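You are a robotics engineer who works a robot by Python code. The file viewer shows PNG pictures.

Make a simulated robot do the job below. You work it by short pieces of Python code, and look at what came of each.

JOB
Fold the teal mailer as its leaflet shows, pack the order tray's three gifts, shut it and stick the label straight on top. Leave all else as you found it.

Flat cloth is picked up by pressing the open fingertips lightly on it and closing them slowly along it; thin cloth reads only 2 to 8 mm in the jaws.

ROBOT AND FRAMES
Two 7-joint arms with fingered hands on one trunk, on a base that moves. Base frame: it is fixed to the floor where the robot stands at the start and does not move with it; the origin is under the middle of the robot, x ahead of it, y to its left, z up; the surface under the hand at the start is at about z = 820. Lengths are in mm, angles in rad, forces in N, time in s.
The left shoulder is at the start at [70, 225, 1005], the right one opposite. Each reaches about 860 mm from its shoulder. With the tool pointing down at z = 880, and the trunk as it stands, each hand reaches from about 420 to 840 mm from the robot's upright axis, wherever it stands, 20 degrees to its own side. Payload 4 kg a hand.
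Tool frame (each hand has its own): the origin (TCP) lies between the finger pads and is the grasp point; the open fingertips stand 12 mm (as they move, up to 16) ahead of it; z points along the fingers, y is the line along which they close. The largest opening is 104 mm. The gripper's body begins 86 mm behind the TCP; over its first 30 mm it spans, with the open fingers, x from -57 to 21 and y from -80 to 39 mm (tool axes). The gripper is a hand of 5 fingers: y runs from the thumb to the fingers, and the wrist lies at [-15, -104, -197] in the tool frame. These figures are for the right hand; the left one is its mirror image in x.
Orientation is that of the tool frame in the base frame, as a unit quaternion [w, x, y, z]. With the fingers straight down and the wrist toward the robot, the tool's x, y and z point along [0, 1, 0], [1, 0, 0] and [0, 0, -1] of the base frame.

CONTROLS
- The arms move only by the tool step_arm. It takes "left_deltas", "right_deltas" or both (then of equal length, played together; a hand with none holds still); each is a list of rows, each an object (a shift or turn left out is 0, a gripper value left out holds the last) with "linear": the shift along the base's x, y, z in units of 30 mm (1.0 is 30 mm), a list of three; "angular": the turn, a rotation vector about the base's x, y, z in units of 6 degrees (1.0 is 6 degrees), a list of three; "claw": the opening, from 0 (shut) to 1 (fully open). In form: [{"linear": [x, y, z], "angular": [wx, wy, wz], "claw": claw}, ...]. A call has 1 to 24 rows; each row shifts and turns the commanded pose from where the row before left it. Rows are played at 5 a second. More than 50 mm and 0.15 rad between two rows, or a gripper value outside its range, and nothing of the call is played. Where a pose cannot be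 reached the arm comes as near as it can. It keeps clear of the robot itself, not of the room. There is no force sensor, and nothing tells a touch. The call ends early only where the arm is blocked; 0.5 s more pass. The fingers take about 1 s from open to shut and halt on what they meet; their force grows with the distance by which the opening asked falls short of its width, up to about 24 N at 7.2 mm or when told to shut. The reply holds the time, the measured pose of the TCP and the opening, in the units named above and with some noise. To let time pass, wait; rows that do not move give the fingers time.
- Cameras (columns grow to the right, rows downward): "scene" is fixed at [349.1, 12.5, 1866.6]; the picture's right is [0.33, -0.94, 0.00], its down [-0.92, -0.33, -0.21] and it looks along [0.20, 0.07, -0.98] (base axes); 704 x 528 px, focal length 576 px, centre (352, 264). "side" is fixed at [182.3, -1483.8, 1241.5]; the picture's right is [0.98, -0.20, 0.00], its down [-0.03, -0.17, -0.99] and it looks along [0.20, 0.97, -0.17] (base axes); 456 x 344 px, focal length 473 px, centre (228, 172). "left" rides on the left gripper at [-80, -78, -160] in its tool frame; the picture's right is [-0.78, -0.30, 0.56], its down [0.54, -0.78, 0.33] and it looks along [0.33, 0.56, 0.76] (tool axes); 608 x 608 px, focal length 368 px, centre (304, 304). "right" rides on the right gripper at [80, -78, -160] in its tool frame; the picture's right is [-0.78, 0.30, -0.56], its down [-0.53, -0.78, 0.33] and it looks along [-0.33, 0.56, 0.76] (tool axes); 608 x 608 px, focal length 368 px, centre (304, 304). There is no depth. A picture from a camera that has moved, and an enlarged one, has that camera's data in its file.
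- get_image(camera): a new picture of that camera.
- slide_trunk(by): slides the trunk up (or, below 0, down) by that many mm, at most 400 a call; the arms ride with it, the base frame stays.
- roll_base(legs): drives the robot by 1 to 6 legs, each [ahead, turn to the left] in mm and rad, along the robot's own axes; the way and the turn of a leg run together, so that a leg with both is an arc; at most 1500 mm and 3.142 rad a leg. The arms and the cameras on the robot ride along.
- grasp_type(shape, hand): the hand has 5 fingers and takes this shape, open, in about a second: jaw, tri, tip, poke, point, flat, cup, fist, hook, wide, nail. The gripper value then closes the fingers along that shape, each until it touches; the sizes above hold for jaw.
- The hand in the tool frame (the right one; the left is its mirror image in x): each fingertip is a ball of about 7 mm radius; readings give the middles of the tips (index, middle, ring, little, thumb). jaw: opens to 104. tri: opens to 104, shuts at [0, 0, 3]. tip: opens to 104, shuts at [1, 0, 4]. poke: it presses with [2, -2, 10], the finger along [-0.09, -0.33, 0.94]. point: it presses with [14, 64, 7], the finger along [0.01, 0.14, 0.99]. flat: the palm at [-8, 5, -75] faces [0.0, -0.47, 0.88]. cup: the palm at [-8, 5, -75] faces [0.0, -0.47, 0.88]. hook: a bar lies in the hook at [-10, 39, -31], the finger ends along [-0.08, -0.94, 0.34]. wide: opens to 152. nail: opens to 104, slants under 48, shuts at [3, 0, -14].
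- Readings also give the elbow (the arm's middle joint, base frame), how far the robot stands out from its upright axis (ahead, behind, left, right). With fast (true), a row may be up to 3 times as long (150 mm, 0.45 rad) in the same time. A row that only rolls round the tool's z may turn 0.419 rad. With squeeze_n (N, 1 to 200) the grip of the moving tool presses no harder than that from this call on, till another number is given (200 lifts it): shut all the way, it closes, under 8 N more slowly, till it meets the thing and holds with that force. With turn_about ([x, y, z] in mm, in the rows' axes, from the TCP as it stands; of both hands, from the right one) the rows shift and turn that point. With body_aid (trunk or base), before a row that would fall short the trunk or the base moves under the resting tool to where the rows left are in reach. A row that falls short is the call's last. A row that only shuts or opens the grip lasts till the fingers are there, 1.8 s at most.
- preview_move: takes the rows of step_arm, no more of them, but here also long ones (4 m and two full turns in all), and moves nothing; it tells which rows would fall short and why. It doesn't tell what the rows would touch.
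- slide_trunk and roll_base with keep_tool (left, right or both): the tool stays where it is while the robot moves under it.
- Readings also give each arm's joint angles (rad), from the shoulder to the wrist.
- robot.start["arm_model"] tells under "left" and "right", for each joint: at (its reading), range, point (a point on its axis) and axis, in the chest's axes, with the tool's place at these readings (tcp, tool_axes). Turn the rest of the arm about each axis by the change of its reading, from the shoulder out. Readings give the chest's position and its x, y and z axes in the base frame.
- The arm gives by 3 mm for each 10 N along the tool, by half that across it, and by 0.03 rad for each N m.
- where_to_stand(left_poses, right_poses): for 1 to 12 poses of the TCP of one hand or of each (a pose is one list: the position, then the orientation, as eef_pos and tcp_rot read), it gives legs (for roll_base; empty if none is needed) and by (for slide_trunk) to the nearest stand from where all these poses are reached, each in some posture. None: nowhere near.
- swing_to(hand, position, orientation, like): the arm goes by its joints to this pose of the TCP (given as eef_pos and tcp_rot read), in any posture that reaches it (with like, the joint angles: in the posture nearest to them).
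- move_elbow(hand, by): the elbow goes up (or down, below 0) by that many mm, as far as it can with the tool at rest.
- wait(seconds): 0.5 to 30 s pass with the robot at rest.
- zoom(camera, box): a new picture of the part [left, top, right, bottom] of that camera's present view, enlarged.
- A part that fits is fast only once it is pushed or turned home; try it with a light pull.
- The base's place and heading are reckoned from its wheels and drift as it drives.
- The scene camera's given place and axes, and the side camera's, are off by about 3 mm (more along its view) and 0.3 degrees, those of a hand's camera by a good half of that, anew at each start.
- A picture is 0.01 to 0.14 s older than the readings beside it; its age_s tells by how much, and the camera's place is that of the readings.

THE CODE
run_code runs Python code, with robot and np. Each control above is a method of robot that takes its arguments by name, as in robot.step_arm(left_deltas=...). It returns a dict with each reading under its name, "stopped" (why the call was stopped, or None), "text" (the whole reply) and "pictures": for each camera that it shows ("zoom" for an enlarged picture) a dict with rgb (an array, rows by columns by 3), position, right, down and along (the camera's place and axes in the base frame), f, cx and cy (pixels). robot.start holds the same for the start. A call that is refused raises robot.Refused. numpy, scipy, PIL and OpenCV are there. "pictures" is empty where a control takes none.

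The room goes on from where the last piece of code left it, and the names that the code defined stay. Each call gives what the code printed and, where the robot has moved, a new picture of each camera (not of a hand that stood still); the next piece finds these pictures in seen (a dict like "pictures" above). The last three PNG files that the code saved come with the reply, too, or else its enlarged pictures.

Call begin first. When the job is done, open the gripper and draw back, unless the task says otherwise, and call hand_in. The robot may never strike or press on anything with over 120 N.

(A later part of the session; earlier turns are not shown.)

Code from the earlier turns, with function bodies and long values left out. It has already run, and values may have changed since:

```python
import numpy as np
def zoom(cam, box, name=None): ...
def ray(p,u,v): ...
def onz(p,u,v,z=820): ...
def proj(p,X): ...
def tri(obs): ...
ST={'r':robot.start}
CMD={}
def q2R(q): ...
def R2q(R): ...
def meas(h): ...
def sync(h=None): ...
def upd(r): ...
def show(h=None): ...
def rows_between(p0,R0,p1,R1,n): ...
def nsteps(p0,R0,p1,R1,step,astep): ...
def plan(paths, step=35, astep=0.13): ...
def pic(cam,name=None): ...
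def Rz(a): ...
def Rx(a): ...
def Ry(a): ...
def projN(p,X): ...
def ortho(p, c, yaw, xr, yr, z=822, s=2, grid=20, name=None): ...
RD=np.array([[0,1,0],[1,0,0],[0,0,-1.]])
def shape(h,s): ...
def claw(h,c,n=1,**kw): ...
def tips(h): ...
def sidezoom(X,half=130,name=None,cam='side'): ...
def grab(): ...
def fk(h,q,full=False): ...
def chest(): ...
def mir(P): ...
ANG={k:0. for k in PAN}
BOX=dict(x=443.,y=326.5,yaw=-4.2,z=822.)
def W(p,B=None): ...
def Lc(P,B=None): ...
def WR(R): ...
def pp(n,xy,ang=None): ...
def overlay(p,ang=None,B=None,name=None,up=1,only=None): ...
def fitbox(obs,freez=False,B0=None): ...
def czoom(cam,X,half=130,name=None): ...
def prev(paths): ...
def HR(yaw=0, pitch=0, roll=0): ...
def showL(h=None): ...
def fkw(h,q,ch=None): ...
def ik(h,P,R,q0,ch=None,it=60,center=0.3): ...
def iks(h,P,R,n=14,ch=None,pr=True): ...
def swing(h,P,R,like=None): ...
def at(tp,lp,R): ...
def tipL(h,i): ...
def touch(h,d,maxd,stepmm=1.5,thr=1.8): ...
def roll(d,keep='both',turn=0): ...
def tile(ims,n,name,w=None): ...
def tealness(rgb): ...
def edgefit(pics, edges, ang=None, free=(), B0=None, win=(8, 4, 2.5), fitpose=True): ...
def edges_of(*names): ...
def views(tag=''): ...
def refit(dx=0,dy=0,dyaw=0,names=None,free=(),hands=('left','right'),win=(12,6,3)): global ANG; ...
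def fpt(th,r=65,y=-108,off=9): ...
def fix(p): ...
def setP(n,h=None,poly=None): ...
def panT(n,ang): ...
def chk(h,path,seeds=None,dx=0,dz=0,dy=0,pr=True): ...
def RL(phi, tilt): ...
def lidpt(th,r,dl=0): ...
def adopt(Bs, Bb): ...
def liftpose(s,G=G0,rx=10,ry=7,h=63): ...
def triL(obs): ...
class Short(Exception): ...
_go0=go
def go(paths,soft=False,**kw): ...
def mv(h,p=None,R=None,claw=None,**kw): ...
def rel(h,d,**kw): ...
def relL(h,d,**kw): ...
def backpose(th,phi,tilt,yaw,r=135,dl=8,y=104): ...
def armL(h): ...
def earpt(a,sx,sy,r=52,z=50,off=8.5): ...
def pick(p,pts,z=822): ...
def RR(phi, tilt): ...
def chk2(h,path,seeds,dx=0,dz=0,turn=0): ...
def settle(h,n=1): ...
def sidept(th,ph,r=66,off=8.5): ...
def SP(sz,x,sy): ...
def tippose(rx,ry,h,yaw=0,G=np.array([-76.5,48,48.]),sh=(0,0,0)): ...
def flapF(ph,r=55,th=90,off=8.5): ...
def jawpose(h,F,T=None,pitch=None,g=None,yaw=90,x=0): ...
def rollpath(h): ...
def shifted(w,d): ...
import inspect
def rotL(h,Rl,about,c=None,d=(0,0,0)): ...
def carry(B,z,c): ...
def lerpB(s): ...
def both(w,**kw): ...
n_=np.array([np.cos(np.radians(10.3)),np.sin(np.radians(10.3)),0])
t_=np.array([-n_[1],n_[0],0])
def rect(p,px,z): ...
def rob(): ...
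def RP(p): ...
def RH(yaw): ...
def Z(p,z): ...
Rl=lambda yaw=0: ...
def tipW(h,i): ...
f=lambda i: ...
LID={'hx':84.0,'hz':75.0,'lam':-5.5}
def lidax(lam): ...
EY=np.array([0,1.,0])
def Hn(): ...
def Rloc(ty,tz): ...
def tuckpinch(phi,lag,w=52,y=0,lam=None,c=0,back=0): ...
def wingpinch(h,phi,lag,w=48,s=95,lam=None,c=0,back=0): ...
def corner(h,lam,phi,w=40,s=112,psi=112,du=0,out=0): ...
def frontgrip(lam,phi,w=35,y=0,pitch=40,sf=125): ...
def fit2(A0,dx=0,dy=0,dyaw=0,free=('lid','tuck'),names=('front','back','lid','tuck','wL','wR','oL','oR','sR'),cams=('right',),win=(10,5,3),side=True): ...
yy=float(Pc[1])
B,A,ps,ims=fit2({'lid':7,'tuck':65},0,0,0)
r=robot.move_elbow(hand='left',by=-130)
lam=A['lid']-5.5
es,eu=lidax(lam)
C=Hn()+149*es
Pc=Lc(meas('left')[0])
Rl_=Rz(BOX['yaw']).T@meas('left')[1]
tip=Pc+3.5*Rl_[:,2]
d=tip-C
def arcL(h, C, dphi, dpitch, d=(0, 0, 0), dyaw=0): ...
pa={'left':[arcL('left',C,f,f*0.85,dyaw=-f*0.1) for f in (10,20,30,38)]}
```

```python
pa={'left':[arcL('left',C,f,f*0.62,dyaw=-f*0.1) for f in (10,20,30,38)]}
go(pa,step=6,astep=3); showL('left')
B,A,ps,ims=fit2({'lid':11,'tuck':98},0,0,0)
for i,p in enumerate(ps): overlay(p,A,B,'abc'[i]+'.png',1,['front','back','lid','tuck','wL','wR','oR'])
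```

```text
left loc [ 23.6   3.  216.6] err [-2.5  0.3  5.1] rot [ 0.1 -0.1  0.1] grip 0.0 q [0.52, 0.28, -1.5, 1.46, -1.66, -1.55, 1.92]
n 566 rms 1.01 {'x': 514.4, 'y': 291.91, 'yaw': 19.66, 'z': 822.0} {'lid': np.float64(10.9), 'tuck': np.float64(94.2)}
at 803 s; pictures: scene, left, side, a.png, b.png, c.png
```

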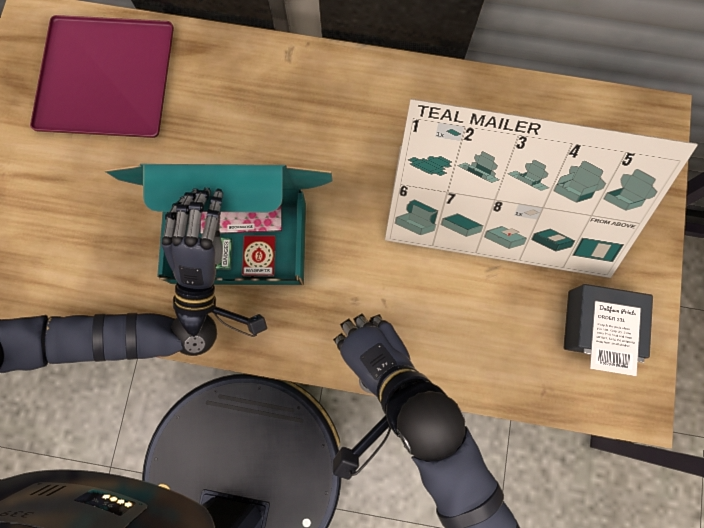

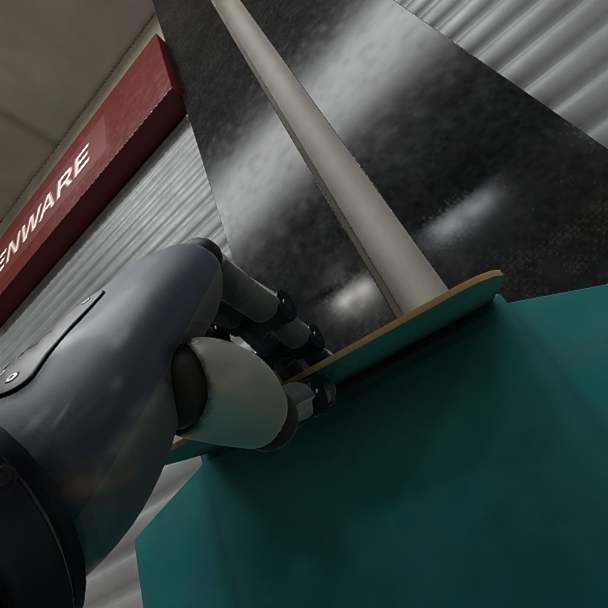

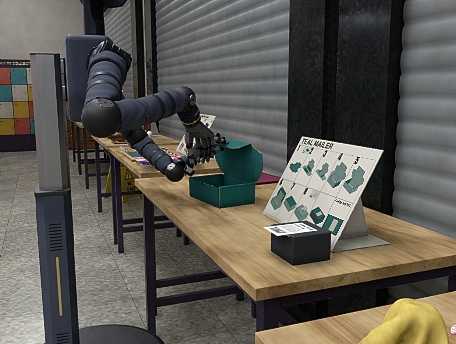

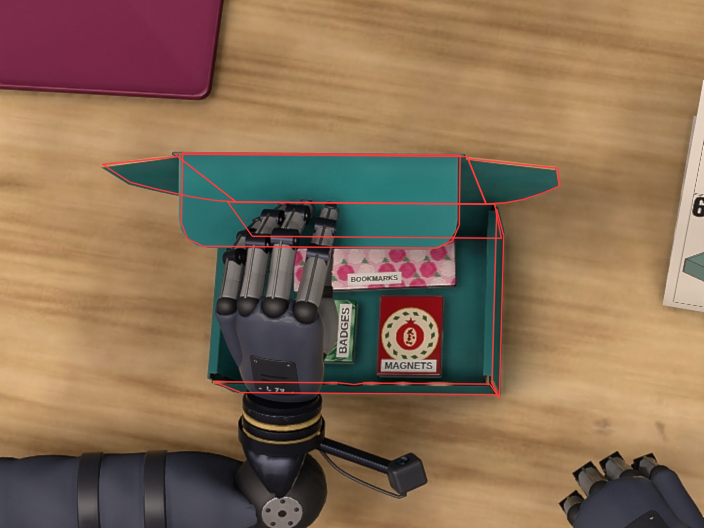

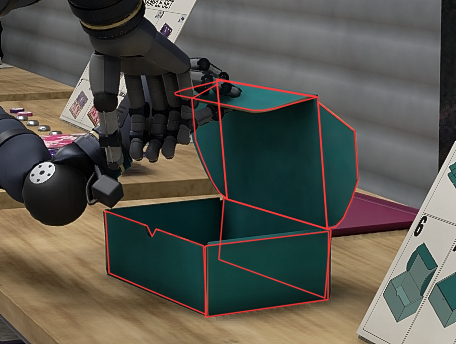

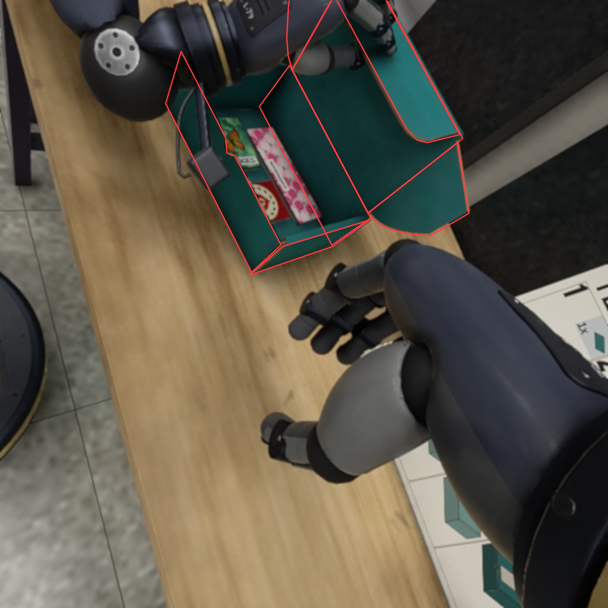

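```python
BOX.update(B); ANG.update(lid=A['lid'],tuck=A['tuck'])
lam=A['lid']-5.5; es,eu=lidax(lam); C=Hn()+149*es
go({'left':[arcL('left',C,6,3)]},step=4); upd(robot.wait(seconds=1.0)); showL('left')
go({'left':[arcL('left',C,-f,-f*0.55,d=(f*0.1,0,0)) for f in (10,20,30)]},step=6,astep=3); showL('left')
claw('left',0.4); showL('left')
p,R=CMD['left'][:2]
go({'left':[(p-60*R[:,2],R,0.4)]},step=10); showL('left')
B,A,ps,ims=fit2({'lid':5,'tuck':66},0,0,0)
for i,p in enumerate(ps): overlay(p,A,B,'abc'[i]+'.png',1,['front','back','lid','tuck','wL','wR','oR'])
```

```text
left loc [ 23.8   3.2 212.7] err [-3.5  0.8  5.6] rot [ 0.1 -0.4  0.4] grip 0.2 q [0.53, 0.25, -1.51, 1.38, -1.71, -1.58, 1.96]
left loc [ 26.4   3.  231.9] err [-0.6  0.6  1.9] rot [0.2 0.2 0.2] grip 0.3 q [0.51, 0.33, -1.42, 1.71, -1.42, -1.44, 1.72]
left loc [ 26.6   2.8 231.4] err [-0.4  0.4  1.4] rot [-0.1  0.2  0.1] grip 41.8 q [0.51, 0.33, -1.42, 1.71, -1.42, -1.44, 1.73]
left loc [-32.9  11.  246.9] err [-2.5  0.3  1.6] rot [-0.1  0.2  0.1] grip 41.8 q [0.44, 0.35, -1.48, 1.88, -1.48, -1.52, 1.6]
n 760 rms 1.04 {'x': 513.89, 'y': 292.61, 'yaw': 20.01, 'z': 822.0} {'lid': np.float64(4.1), 'tuck': np.float64(71.4)}
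at 810 s; pictures: scene, left, side, a.png, b.png, c.png
```

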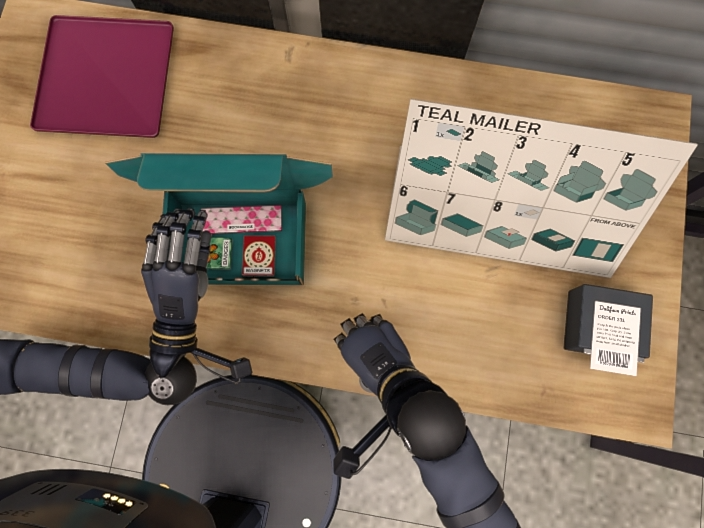

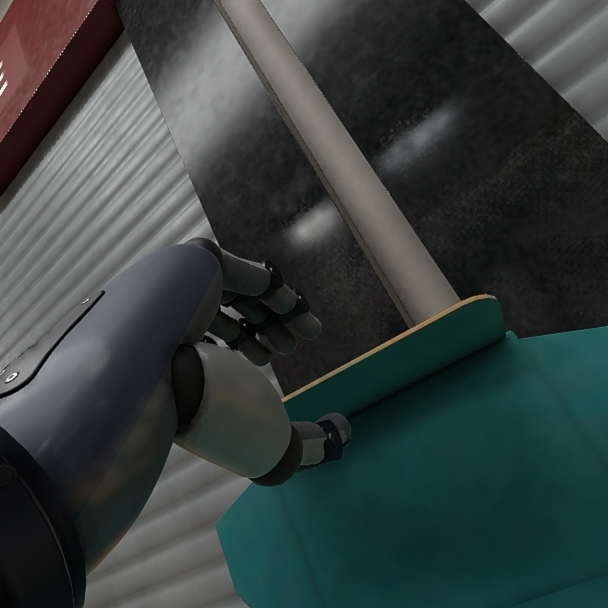

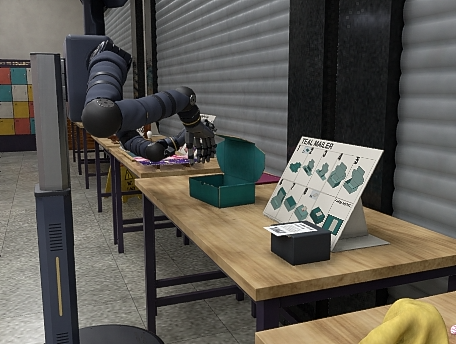

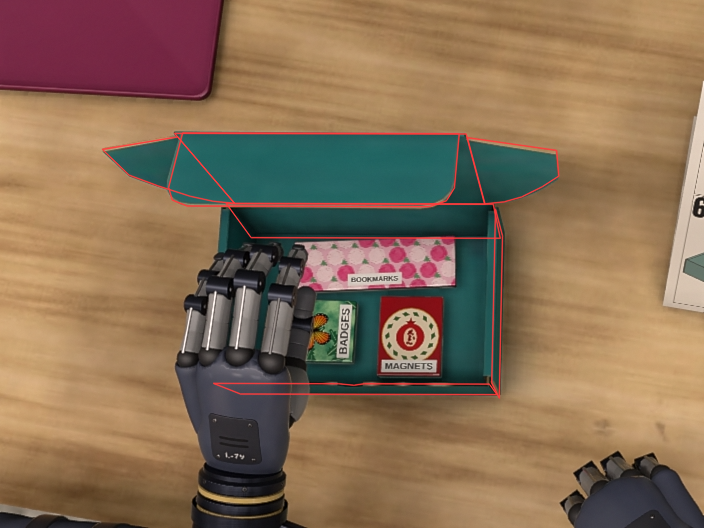

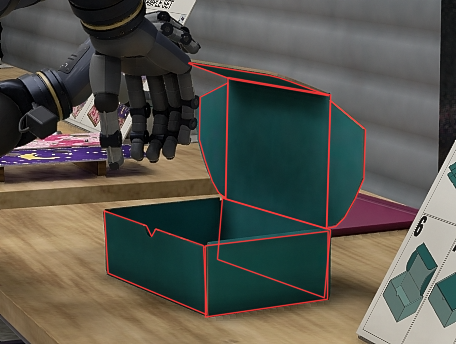

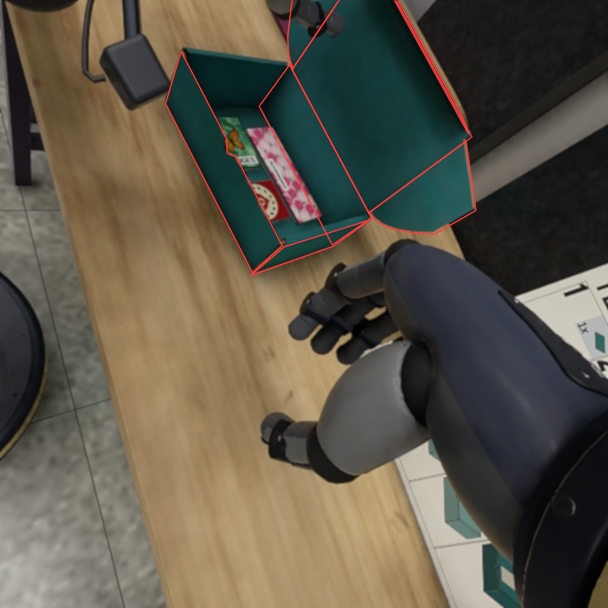

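```python
BOX.update(B); ANG.update(lid=A['lid'],tuck=A['tuck'])
RlL=Rx(-22)@np.array([[1,0,0],[0,-1,0],[0,0,-1.]]); RlR=Rx(22)@np.array([[-1,0,0],[0,1,0],[0,0,-1.]])
def carry(B,z,c,x=-32,yo=0):
    Rb=Rz(B['yaw']); o=np.array([B['x'],B['y'],B['z']])
    return {'left':(o+Rb@np.array([x,117+yo,z]),Rb@RlL,c),'right':(o+Rb@np.array([x,-117-yo,z]),Rb@RlR,c)}
c1=carry(BOX,120,.45,x=-55,yo=15)
Rmid=Rz(BOX['yaw']-45)@Ry(-40)@RD
pa={'left':[(W([-70,90,215]),Rmid,.45),c1['left']],'right':[(W([-120,-200,170]),HR(55),.45),c1['right']]}
tg=n_*522+t_*205; TGT={'x':tg[0],'y':tg[1],'yaw':10.0,'z':822.0}
seq=[carry(BOX,105,.45),carry(BOX,48,.45),carry(TGT,48,.45),carry(TGT,105,.45)]
_=prev({h:pa[h]+[w[h] for w in seq] for h in pa})
go(pa,step=22); showL('left'); showL('right')
```

```text
every row is in reach
left fingertips at the last pose, as now bent (base frame): [[423.0, 378.0, 935.0], [440.0, 381.0, 935.0], [456.0, 385.0, 938.0], [471.0, 389.0, 950.0], [420.0, 431.0, 914.0]]
right fingertips at the last pose, as now bent (base frame): [[455.0, 200.0, 933.0], [472.0, 203.0, 933.0], [488.0, 205.0, 937.0], [504.0, 204.0, 949.0], [470.0, 149.0, 913.0]]
left loc [-55.5 134.3 121.3] err [-0.5  2.3  1.3] rot [0.3 0.  0.3] grip 46.2 q [1.2, 1.03, -1.89, 1.87, -0.55, 0.34, 1.5]
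right loc [ -53.6 -131.1  120.4] err [1.4 0.9 0.4] rot [ 0.  -0.1 -0.2] grip 45.4 q [0.48, 0.57, -0.51, 1.43, 1.72, -1.47, -1.44]
at 814 s; pictures: scene, right, left, side
```

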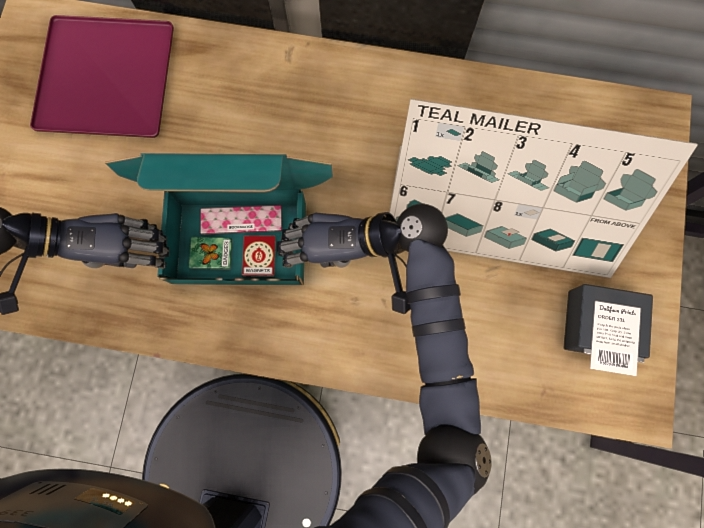

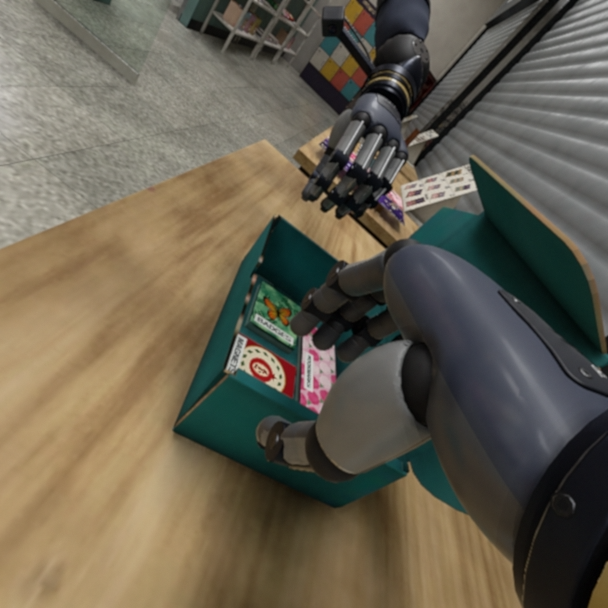

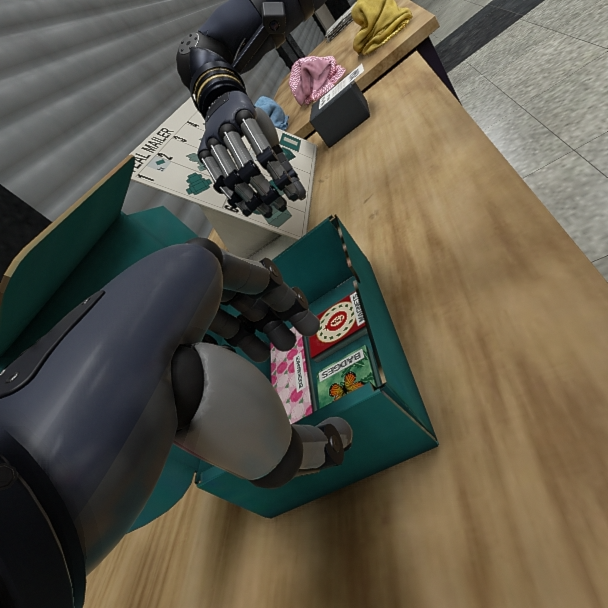

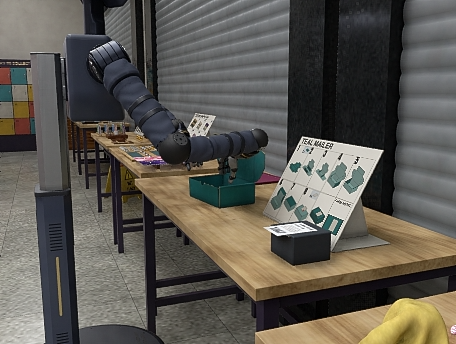

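```python
both(carry(BOX,105,.45),step=10); both(carry(BOX,52,.45),step=10)
r=robot.step_arm(left_deltas=[{'claw':0}],right_deltas=[{'claw':0}],squeeze_n=8); upd(r)
showL('left'); showL('right')
cs=[carry(lerpB(s),53,0) for s in np.linspace(0,1,7)[1:]]
go({h:[w[h] for w in cs] for h in ('left','right')},step=8,astep=2)
BOX.update(TGT)
r=robot.step_arm(left_deltas=[{'claw':0.45}],right_deltas=[{'claw':0.45}]); upd(r)
both(carry(BOX,110,.45,yo=5),step=12); both(carry(BOX,150,.45,x=-70,yo=70),step=15)
showL('left'); showL('right')
B,A,ps,ims=fit2({},0,0,0,cams=('left','right'),side=False)
for i,p in enumerate(ps): overlay(p,A,B,'abc'[i]+'.png',1,['front','back','lid','tuck','wL','wR','oR','oL'])
```

```text
left loc [-31.3 117.6  52.9] err [0.7 0.6 0.9] rot [0.4 0.  0.3] grip 6.1 q [1.0, 0.88, -1.76, 1.6, -0.48, 0.41, 1.33]
right loc [ -32.2 -116.6   51.3] err [-0.2  0.4 -0.7] rot [-0.1 -0.2 -0.1] grip 6.8 q [0.52, 0.44, -0.56, 1.15, 1.66, -1.43, -1.63]
left loc [-70.  187.  151.1] err [-0.  -0.   1.1] rot [-0.1  0.1  0.3] grip 45.8 q [1.2, 1.23, -1.8, 1.86, -0.57, 0.72, 1.39]
right loc [ -68.5 -188.4  150.7] err [ 1.5 -1.4  0.7] rot [-0.3 -0.1  0. ] grip 44.5 q [0.14, 0.8, -0.3, 1.85, 1.77, -1.3, -1.26]
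n 547 rms 1.15 {'x': 480.37, 'y': 293.09, 'yaw': 9.82, 'z': 822.0} {'lid': np.float64(4.7), 'tuck': np.float64(69.9)}
at 827 s; pictures: scene, right, left, side, a.png, b.png, c.png
```

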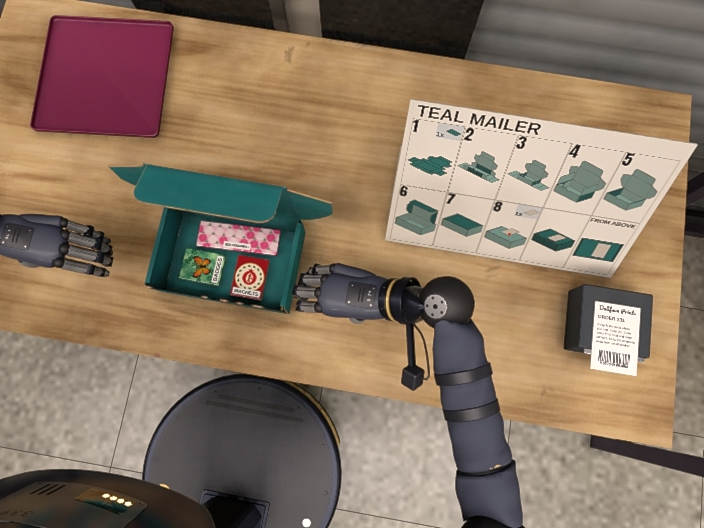

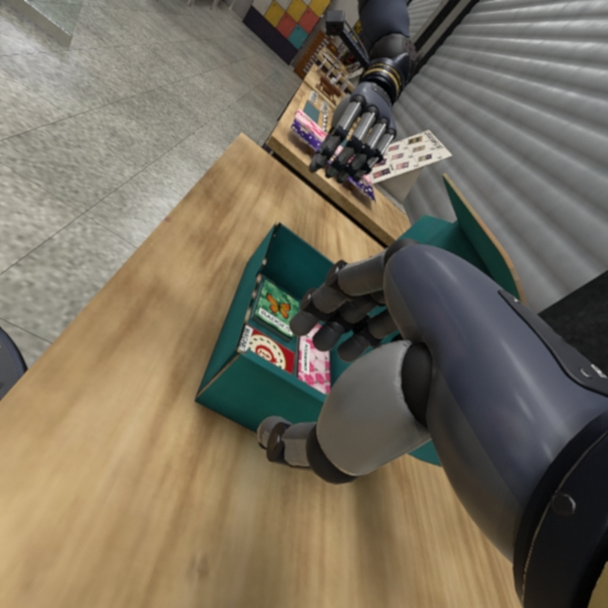

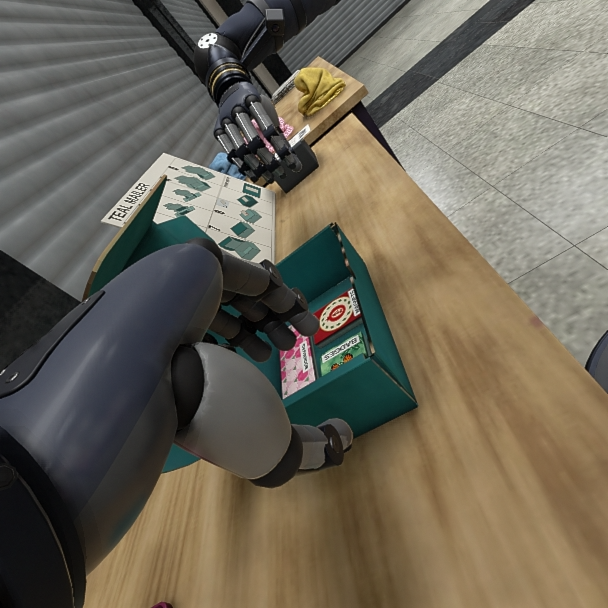

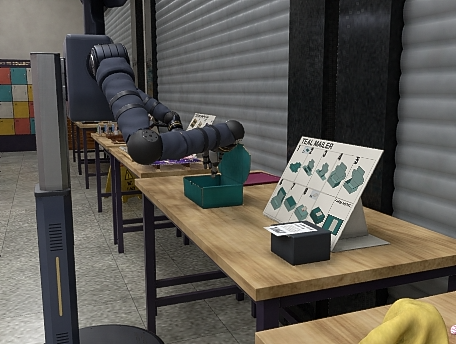

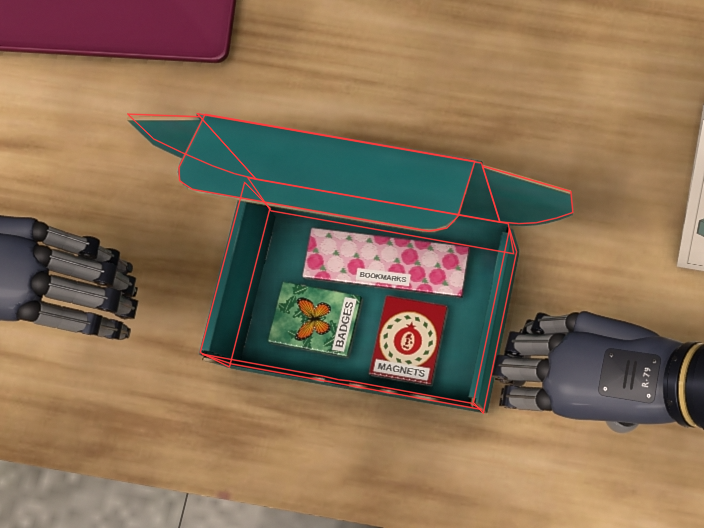

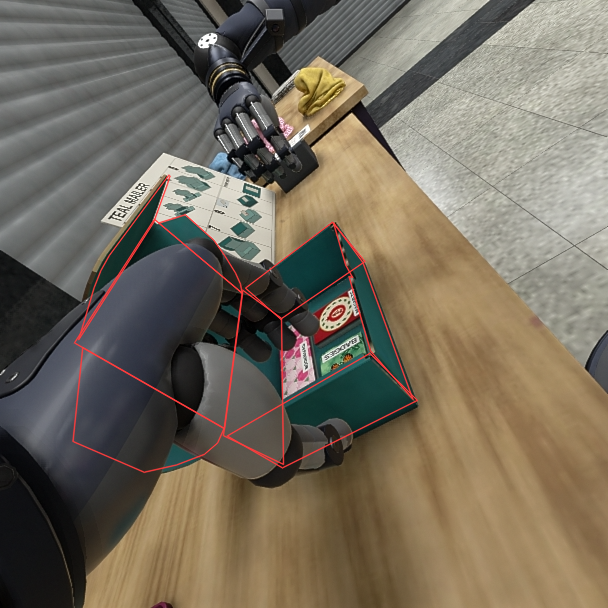

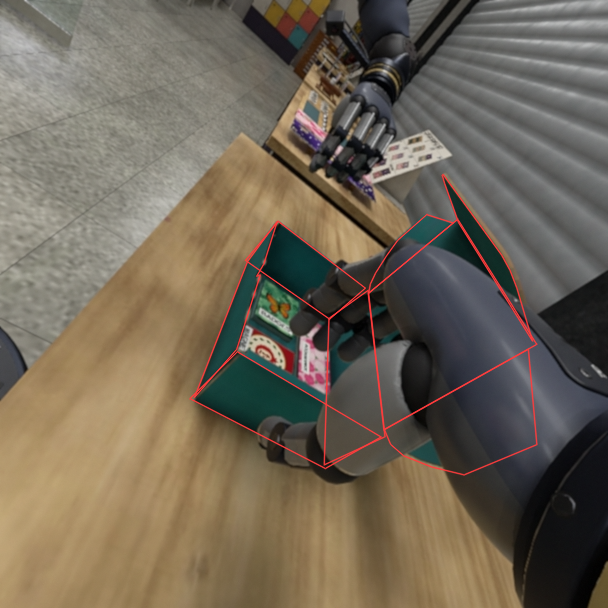

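```python
BOX.update(B); ANG.update(lid=A['lid'],tuck=A['tuck']); LID['lam']=-1.0
def dense(path,n=4):
    from scipy.spatial.transform import Rotation as Ro, Slerp
    out=[path[0]]
    for a,b in zip(path[:-1],path[1:]):
        sl=Slerp([0,1],Ro.from_matrix([a[1],b[1]]))
        for s in np.linspace(0,1,n+1)[1:]: out.append((a[0]+(b[0]-a[0])*s,sl(s).as_matrix(),b[2]))
    return out
def lagf(f): return np.interp(f,[0,40,65,92],[-12,-8,5,22])
def wingseq(h):
    return [wingpinch(h,f,lagf(f)) for f in (0,20,40,65,92)]+[wingpinch(h,60,10),wingpinch(h,60,10,w=95),corner(h,0,55,out=45),corner(h,0,98),corner(h,28,98),corner(h,55,98)]
for dx,dz in ((0,-60),(0,-100),(-30,-100),(-30,-60)):
    for h in ('left','right'):
        path=dense([(CMD[h][0],CMD[h][1],0),wingpinch(h,0,-12,w=100)]+wingseq(h),4)
        res=chk(h,path,seeds=[np.array(ST['r'][h+'_joint angles'])],dx=dx,dz=dz,pr=False)
        m,ms,qs,els=res[0]
        print(dx,dz,h,np.round(ms[::4],2).tolist(),'min %.2f el %.0f'%(m,min(els)))
        if (dx,dz)==(-30,-100):
            for q in qs[::4]: print('    ',np.round(q,2))
```

```text
0 -60 left [0.56, 0.89, 0.82, 0.58, 0.38, 0.04, -1.0, 0.31, 0.33, 0.47, 0.57, 1.04, 0.92] min -1.00 el 120
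0 -60 right [0.56, 0.7, 0.7, 0.58, 0.36, 0.02, 0.06, 0.44, 0.34, 0.48, 0.57, 1.04, 0.93] min -1.00 el 119
0 -100 left [0.51, 0.78, 0.71, 0.47, 0.34, 0.15, 0.32, 0.31, 0.21, 0.43, 0.53, 0.97, 0.99] min 0.10 el 75
0 -100 right [0.51, 0.76, 0.71, 0.47, 0.35, 0.14, 0.31, 0.32, 0.22, 0.43, 0.53, 0.97, 1.01] min 0.11 el 74
-30 -100 left [0.61, 0.89, 0.82, 0.56, 0.41, 0.17, 0.35, 0.36, 0.28, 0.39, 0.48, 0.96, 0.95] min 0.15 el 72
     [ 1.   1.2 -1.2  1.9 -0.8  0.9  1.8]
     [ 0.8  1.1 -1.3  1.6  0.8  0.5  2. ]
     [ 0.7  1.1 -1.2  1.7  0.9  0.3  1.7]
     [-0.   0.4 -0.1  1.9  0.8 -0.3  1.2]
     [-0.2  0.  -0.1  2.1  0.1 -0.4  1.5]
     [-0.2 -0.2 -0.1  2.1 -0.6 -0.3  1.9]
     [-0.1  0.  -0.5  2.  -1.3 -0.9  2.6]
     [-0.2 -0.  -0.1  2.1 -0.1 -0.4  1.6]
     [-0.3 -0.  -0.   2.2  0.  -0.3  1.5]
     [ 1.2  0.9 -1.6  1.1  0.2  1.1  2.6]
     [ 1.2  0.8 -1.7  1.3  0.3  0.9  2.5]
     [ 0.9  0.9 -1.4  1.4  0.1  0.9  2. ]
     [ 0.7  0.8 -1.1  1.4 -0.   1.1  1.6]
-30 -100 right [0.61, 0.75, 0.76, 0.56, 0.4, 0.17, 0.34, 0.35, 0.29, 0.39, 0.49, 0.96, 0.96] min 0.17 el 72
     [ 0.4  0.9 -0.4  1.9  1.9 -1.3 -1.1]
     [ 0.1  0.3  0.1  1.6  1.7 -0.9  0.4]
     [ 0.1  0.4 -0.   1.7  1.6 -0.7  0.4]
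     [-0.   0.4 -0.1  1.9  0.8 -0.3  1.2]
     [-0.2 -0.  -0.1  2.1  0.  -0.4  1.5]
     [-0.2 -0.2 -0.2  2.1 -0.7 -0.3  1.9]
     [-0.1  0.  -0.6  2.  -1.3 -0.9  2.7]
     [-0.2 -0.1 -0.1  2.1 -0.2 -0.4  1.6]
     [-0.3 -0.  -0.1  2.2 -0.  -0.3  1.5]
     [ 1.2  0.9 -1.7  1.1  0.2  1.1  2.6]
     [ 1.2  0.8 -1.7  1.3  0.3  0.9  2.5]
     [ 0.9  0.9 -1.4  1.4  0.2  0.9  2. ]
     [ 0.7  0.8 -1.1  1.4 -0.   1.1  1.6]
-30 -60 left [0.66, 0.99, 0.92, 0.66, 0.38, 0.05, -1.0, 0.32, 0.36, 0.43, 0.51, 1.0, 0.87] min -1.00 el 115
-30 -60 right [0.67, 0.69, 0.68, 0.67, 0.37, 0.03, -1.0, 0.3, 0.35, 0.43, 0.52, 1.0, 0.88] min -1.00 el 114
at 827 s; pictures: none, as the robot has not moved
```

```python
def wingpinch(h,phi,lag,w=45,s=98,lam=None,c=0,back=0,tilt=22):
    lam=LID['lam'] if lam is None else lam
    sg=1 if h=='left' else -1; es,eu=lidax(lam); ey=sg*EY
    d=lambda a:np.cos(np.radians(a))*ey-np.sin(np.radians(a))*eu
    nn=lambda a:np.sin(np.radians(a))*ey+np.cos(np.radians(a))*eu
    tz=-d(phi-lag)*np.cos(np.radians(tilt))-es*np.sin(np.radians(tilt))
    P=Hn()+s*es+110.5*ey+w*d(phi)-(3.5+back)*tz
    return (W(P),Rloc(nn(phi-lag),tz),c)
for tilt in (20,35):
  for dx,dz in ((-30,-100),(-30,-60),(-30,-20)):
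    for h in ('left','right'):
        ws=[wingpinch(h,f,lagf(f),tilt=tilt) for f in (0,20,40,65,92)]+[wingpinch(h,60,10,tilt=tilt),wingpinch(h,60,10,w=95,tilt=tilt),corner(h,0,55,out=45),corner(h,0,98),corner(h,28,98),corner(h,55,98)]
        path=dense([(CMD[h][0],CMD[h][1],0),wingpinch(h,0,-12,w=100,tilt=tilt)]+ws,4)
        res=chk(h,path,seeds=[np.array(ST['r'][h+'_joint angles'])],dx=dx,dz=dz,pr=False)
        m,ms,qs,els=res[0]
        print(tilt,dx,dz,h,np.round(ms[::4],2).tolist(),'min %.2f el %.0f'%(m,min(els)),'q6',[round(float(q[5]),1) for q in qs[::4]])
```

```text
20 -30 -100 left [0.61, 0.74, 0.67, 0.42, 0.28, 0.27, 0.34, 0.25, 0.12, 0.55, 0.71, 0.68, 0.57] min 0.12 el 72 q6 [0.9, 0.1, -0.3, -0.8, -0.9, -1.0, -1.2, -0.9, -0.9, -1.5, -1.3, -1.3, -1.4]
20 -30 -100 right [0.61, 0.74, 0.67, 0.42, 0.29, 0.28, 0.36, 0.27, 0.13, 0.56, 0.72, 0.7, 0.59] min 0.13 el 72 q6 [-1.3, -0.8, -0.6, -0.8, -0.9, -1.1, -1.2, -1.0, -0.9, -1.4, -1.3, -1.3, -1.4]
20 -30 -60 left [0.66, 0.81, 0.74, 0.5, 0.37, 0.35, 0.39, 0.34, 0.21, 0.51, 0.68, 0.64, 0.52] min 0.21 el 112 q6 [0.9, 0.2, -0.1, -0.7, -0.8, -0.9, -1.1, -0.8, -0.8, -1.5, -1.3, -1.4, -1.5]
20 -30 -60 right [0.67, 0.81, 0.75, 0.5, 0.38, 0.37, 0.39, 0.35, 0.22, 0.53, 0.69, 0.65, 0.53] min 0.22 el 111 q6 [-1.3, -0.8, -0.5, -0.7, -0.8, -0.9, -1.1, -0.8, -0.8, -1.5, -1.3, -1.4, -1.5]
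20 -30 -20 left [0.73, 0.9, 0.83, 0.59, 0.46, 0.42, 0.4, 0.44, 0.32, 0.46, 0.54, 0.95, 0.78] min 0.32 el 152 q6 [0.9, 0.2, 0.1, -0.5, -0.6, -0.8, -1.0, -0.7, -0.6, 1.2, 1.0, 1.1, 1.2]
20 -30 -20 right [0.73, 0.9, 0.84, 0.6, 0.47, 0.42, 0.39, 0.45, 0.33, 0.46, 0.54, 0.97, 0.79] min 0.33 el 152 q6 [-1.3, -0.8, -0.6, -0.5, -0.6, -0.8, -1.0, -0.7, -0.6, 1.2, 1.0, 1.0, 1.2]
35 -30 -100 left [0.61, 0.66, 0.6, 0.37, 0.26, 0.25, 0.31, 0.23, 0.08, 0.55, 0.71, 0.68, 0.57] min 0.08 el 77 q6 [0.9, -0.3, -0.7, -1.1, -1.3, -1.4, -1.5, -1.4, -1.4, -1.5, -1.3, -1.3, -1.4]
35 -30 -100 right [0.61, 0.66, 0.6, 0.38, 0.27, 0.27, 0.3, 0.25, 0.09, 0.56, 0.72, 0.7, 0.59] min 0.09 el 78 q6 [-1.3, -0.8, -0.8, -1.1, -1.3, -1.4, -1.5, -1.4, -1.4, -1.4, -1.3, -1.3, -1.4]
35 -30 -60 left [0.66, 0.71, 0.65, 0.43, 0.32, 0.32, 0.35, 0.3, 0.15, 0.51, 0.68, 0.64, 0.52] min 0.15 el 113 q6 [0.9, -0.3, -0.7, -1.0, -1.2, -1.3, -1.4, -1.2, -1.2, -1.5, -1.3, -1.4, -1.5]
35 -30 -60 right [0.67, 0.71, 0.66, 0.44, 0.33, 0.33, 0.33, 0.31, 0.17, 0.53, 0.69, 0.65, 0.53] min 0.17 el 113 q6 [-1.3, -0.7, -0.7, -1.0, -1.2, -1.3, -1.4, -1.2, -1.2, -1.5, -1.3, -1.4, -1.5]
35 -30 -20 left [0.73, 0.79, 0.73, 0.51, 0.4, 0.4, 0.37, 0.38, 0.24, 0.47, 0.64, 0.59, 0.46] min 0.24 el 152 q6 [0.9, -0.2, -0.6, -0.9, -1.0, -1.2, -1.3, -1.1, -1.0, -1.5, -1.4, -1.4, -1.6]
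35 -30 -20 right [0.73, 0.79, 0.73, 0.52, 0.41, 0.41, 0.36, 0.39, 0.25, 0.49, 0.65, 0.6, 0.47] min 0.25 el 152 q6 [-1.3, -0.7, -0.6, -0.9, -1.0, -1.2, -1.3, -1.1, -1.0, -1.5, -1.4, -1.4, -1.5]
at 827 s; pictures: none, as the robot has not moved
```

```python
r=robot.roll_base(legs=[[-35,0]]); upd(r); r=robot.slide_trunk(by=-40); upd(r); sync('left'); sync('right')
TI=28
HH=('left','right')
pa={}
for h in HH:
    a=wingpinch(h,0,-12,w=100,tilt=TI,c=.4)
    pa[h]=[(W([-40,(1 if h=='left' else -1)*240,180]),a[1],.4),a]
_=prev({h:pa[h]+[wingpinch(h,f,lagf(f),tilt=TI) for f in (0,20,40,65,80,92)] for h in HH})
go(pa,step=22,astep=6); showL('left'); showL('right')
B,A,ps,ims=fit2({},0,0,0,cams=('left','right'),side=False,free=('lid','tuck','wL','wR'),win=(8,4,3))
for i,p in enumerate(ps): overlay(p,A,B,'abc'[i]+'.png',1,['front','back','lid','tuck','wL','wR','oR','oL'])
```

```text
every row is in reach
left fingertips at the last pose, as now bent (base frame): [[510.0, 437.0, 1000.0], [502.0, 440.0, 985.0], [491.0, 441.0, 973.0], [473.0, 447.0, 966.0], [495.0, 377.0, 996.0]]
right fingertips at the last pose, as now bent (base frame): [[557.0, 169.0, 1000.0], [550.0, 165.0, 986.0], [540.0, 159.0, 973.0], [526.0, 149.0, 966.0], [523.0, 221.0, 996.0]]
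Traceback (most recent call last):
  File "code162", line 9, in <module>
    go(pa,step=22,astep=6); showL('left'); showL('right')
    ~~^^^^^^^^^^^^^^^^^^^^
  File "code44", line 5, in go
    ok=_go0(paths,**kw)
  File "code17", line 6, in go
    r=upd(robot.step_arm(**{h+'_deltas':rows[h][i:i+24] for h in rows},**kw))
          ~~~~~~~~~~~~~~^^^^^^^^^^^^^^^^^^^^^^^^^^^^^^^^^^^^^^^^^^^^^^^^^^^^
Refused: row 1 steps farther than a row can; nothing moved
at 830 s; pictures: scene, right, left, side
```

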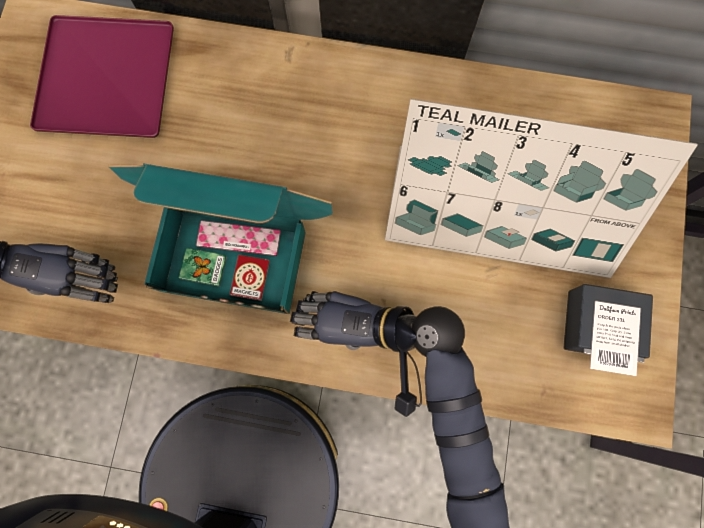

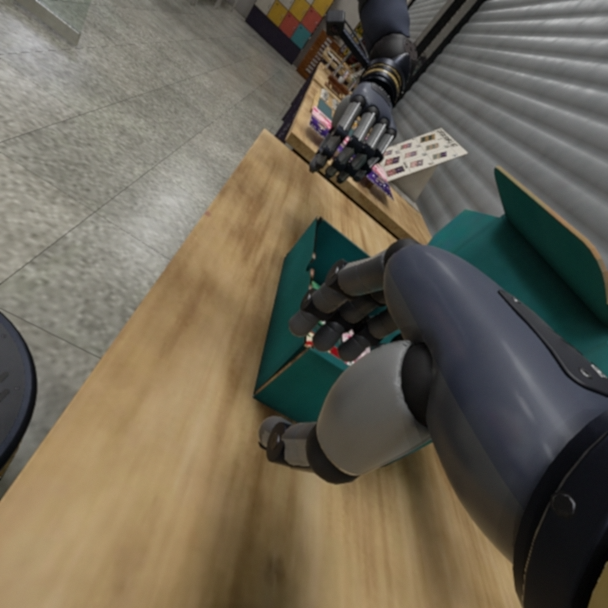

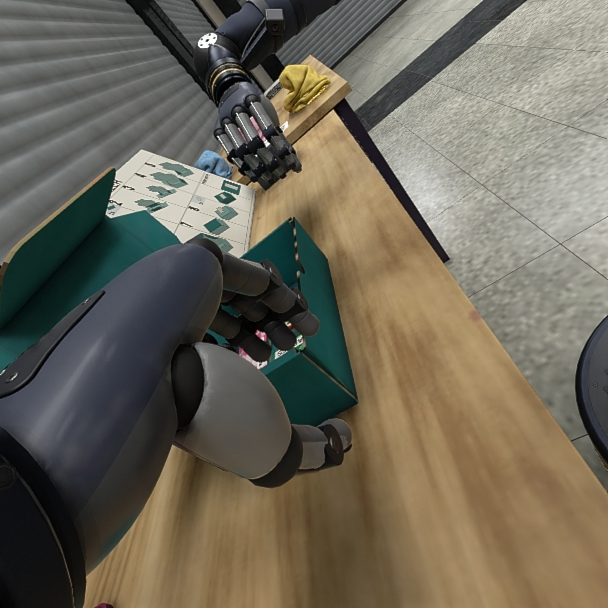

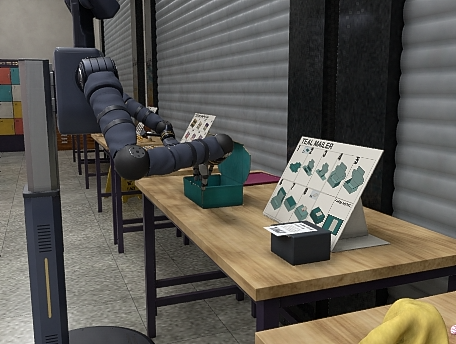

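```python
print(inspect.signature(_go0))
sync('left'); sync('right')
go(pa,step=22,astep=0.1); showL('left'); showL('right')
B,A,ps,ims=fit2({},0,0,0,cams=('left','right'),side=False,free=('lid','tuck','wL','wR'),win=(8,4,3))
for i,p in enumerate(ps): overlay(p,A,B,'abc'[i]+'.png',1,['front','back','lid','tuck','wL','wR','oR','oL'])
```

```text
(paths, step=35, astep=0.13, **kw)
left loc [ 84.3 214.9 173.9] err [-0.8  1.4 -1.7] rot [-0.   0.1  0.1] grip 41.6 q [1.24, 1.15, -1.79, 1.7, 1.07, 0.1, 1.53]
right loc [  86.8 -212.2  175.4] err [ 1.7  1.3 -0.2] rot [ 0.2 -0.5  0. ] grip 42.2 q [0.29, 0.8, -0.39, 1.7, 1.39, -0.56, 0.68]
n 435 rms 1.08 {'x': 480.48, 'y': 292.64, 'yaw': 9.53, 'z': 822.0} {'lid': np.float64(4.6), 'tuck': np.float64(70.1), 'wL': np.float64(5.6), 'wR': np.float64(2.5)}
at 837 s; pictures: scene, right, left, side, a.png, b.png, c.png
```

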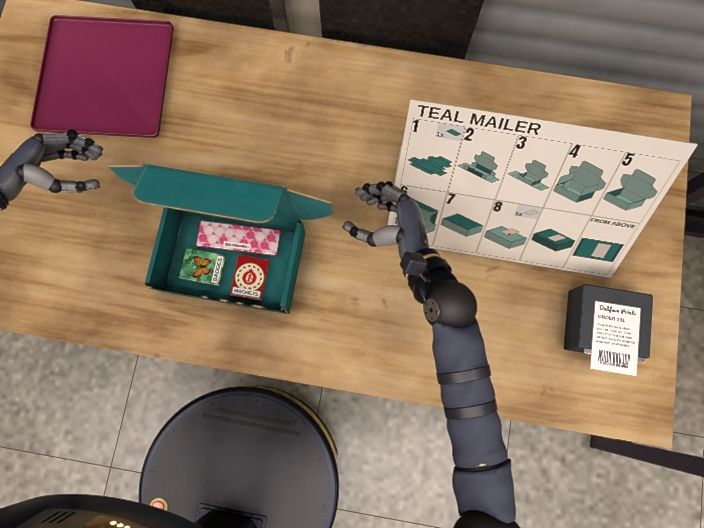

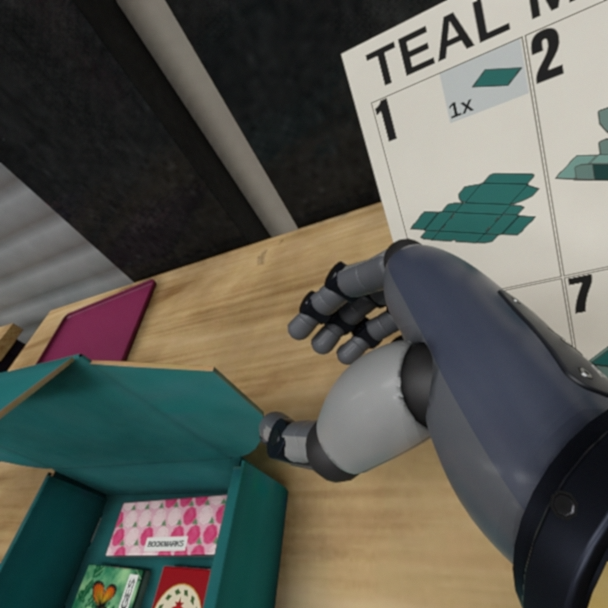

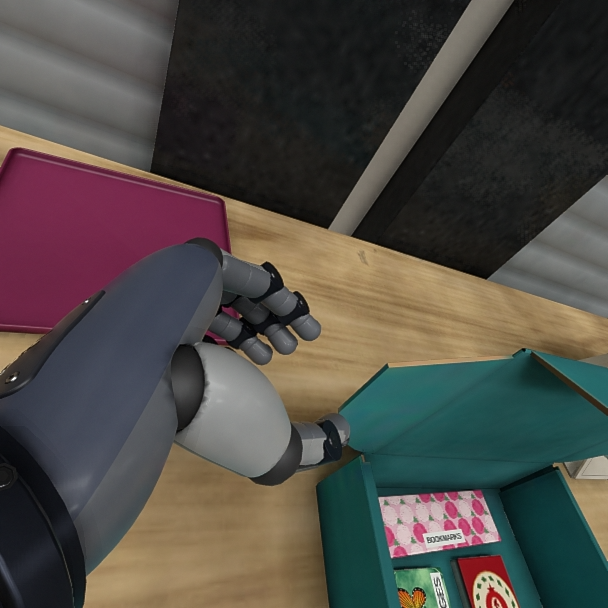

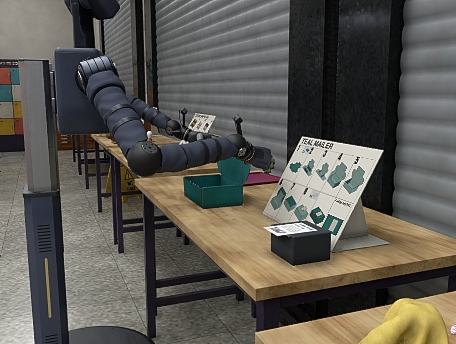

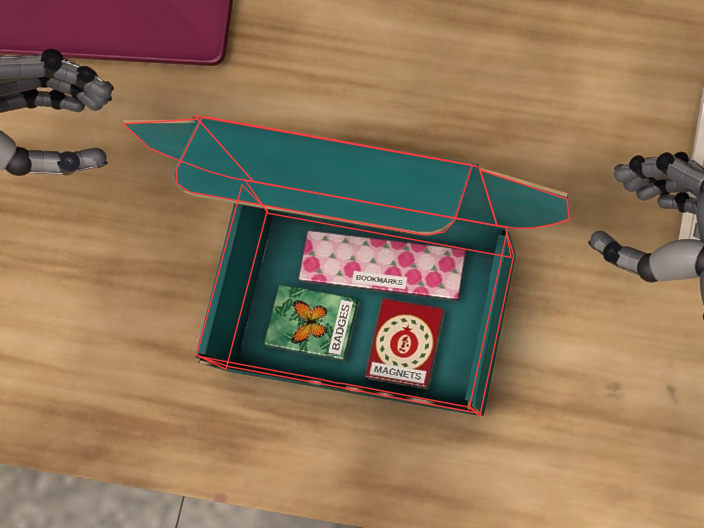

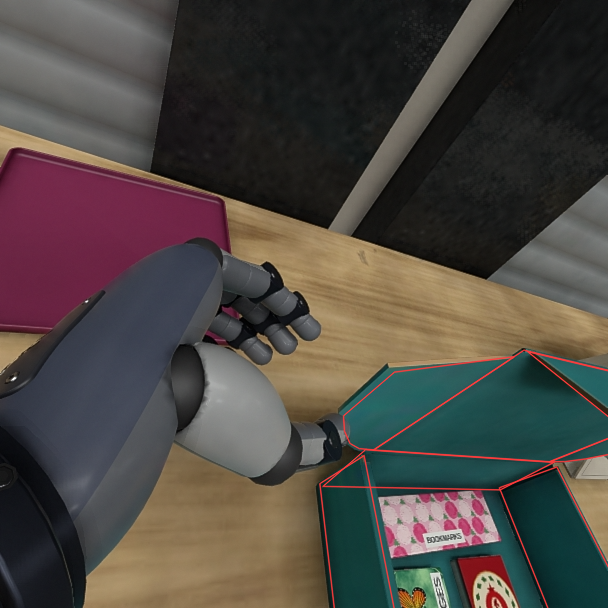

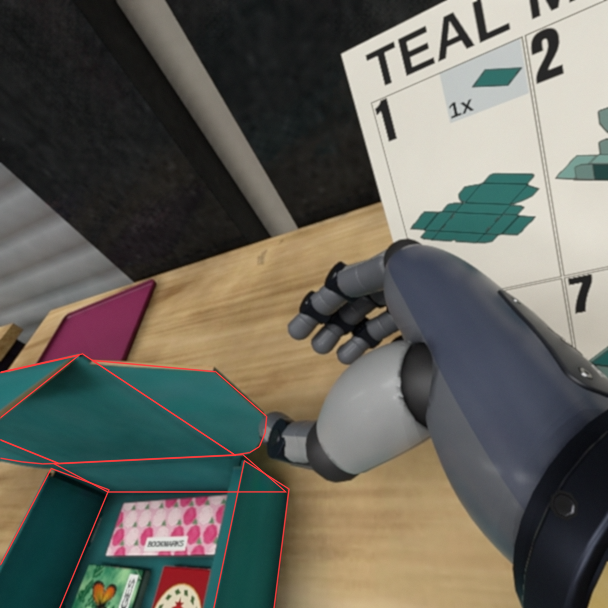

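```python
BOX.update(B); ANG.update(lid=A['lid'],tuck=A['tuck'])
go({h:[wingpinch(h,3,-10,tilt=TI,c=.4)] for h in HH},step=10)
r=robot.step_arm(left_deltas=[{'claw':0}],right_deltas=[{'claw':0}],squeeze_n=20); upd(r)
showL('left'); showL('right')
go({h:[wingpinch(h,f,lagf(f),tilt=TI) for f in (10,18,26,34,42,48)] for h in HH},step=6,astep=0.07)
showL('left'); showL('right')
B,A,ps,ims=fit2({'wL':42,'wR':42},0,0,0,cams=('left','right'),side=False,free=('lid','tuck','wL','wR'),win=(10,5,3))
for i,p in enumerate(ps): overlay(p,A,B,'abc'[i]+'.png',1,['front','back','lid','tuck','wL','wR','oR','oL'])
```

```text
left loc [ 82.6 160.7 175.6] err [-0.1  2.3 -0.1] rot [-0.1  0.1 -0.2] grip 0.0 q [0.71, 1.03, -1.1, 1.78, 0.89, -0.21, 1.5]
right loc [  83.6 -156.2  173.4] err [ 0.9  2.2 -2.3] rot [-0.  -0.3 -0.2] grip 1.9 q [0.28, 0.69, -0.42, 1.79, 1.04, -0.58, 0.96]
left loc [ 49.3 147.  178.5] err [-0.5  4.5  2.2] rot [-0.   0.1  0.4] grip 0.0 q [0.06, 0.44, -0.47, 2.14, -0.32, -1.05, 2.04]
right loc [  50.5 -142.4  175.5] err [ 0.7  0.1 -0.8] rot [-0.2 -0.4 -0.1] grip 0.6 q [-0.05, 0.1, -0.27, 2.12, -0.32, -0.94, 1.66]
n 410 rms 1.16 {'x': 472.89, 'y': 289.68, 'yaw': 11.09, 'z': 822.0} {'lid': np.float64(1.4), 'tuck': np.float64(54.2), 'wL': np.float64(47.2), 'wR': np.float64(50.1)}
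at 844 s; pictures: scene, right, left, side, a.png, b.png, c.png
```

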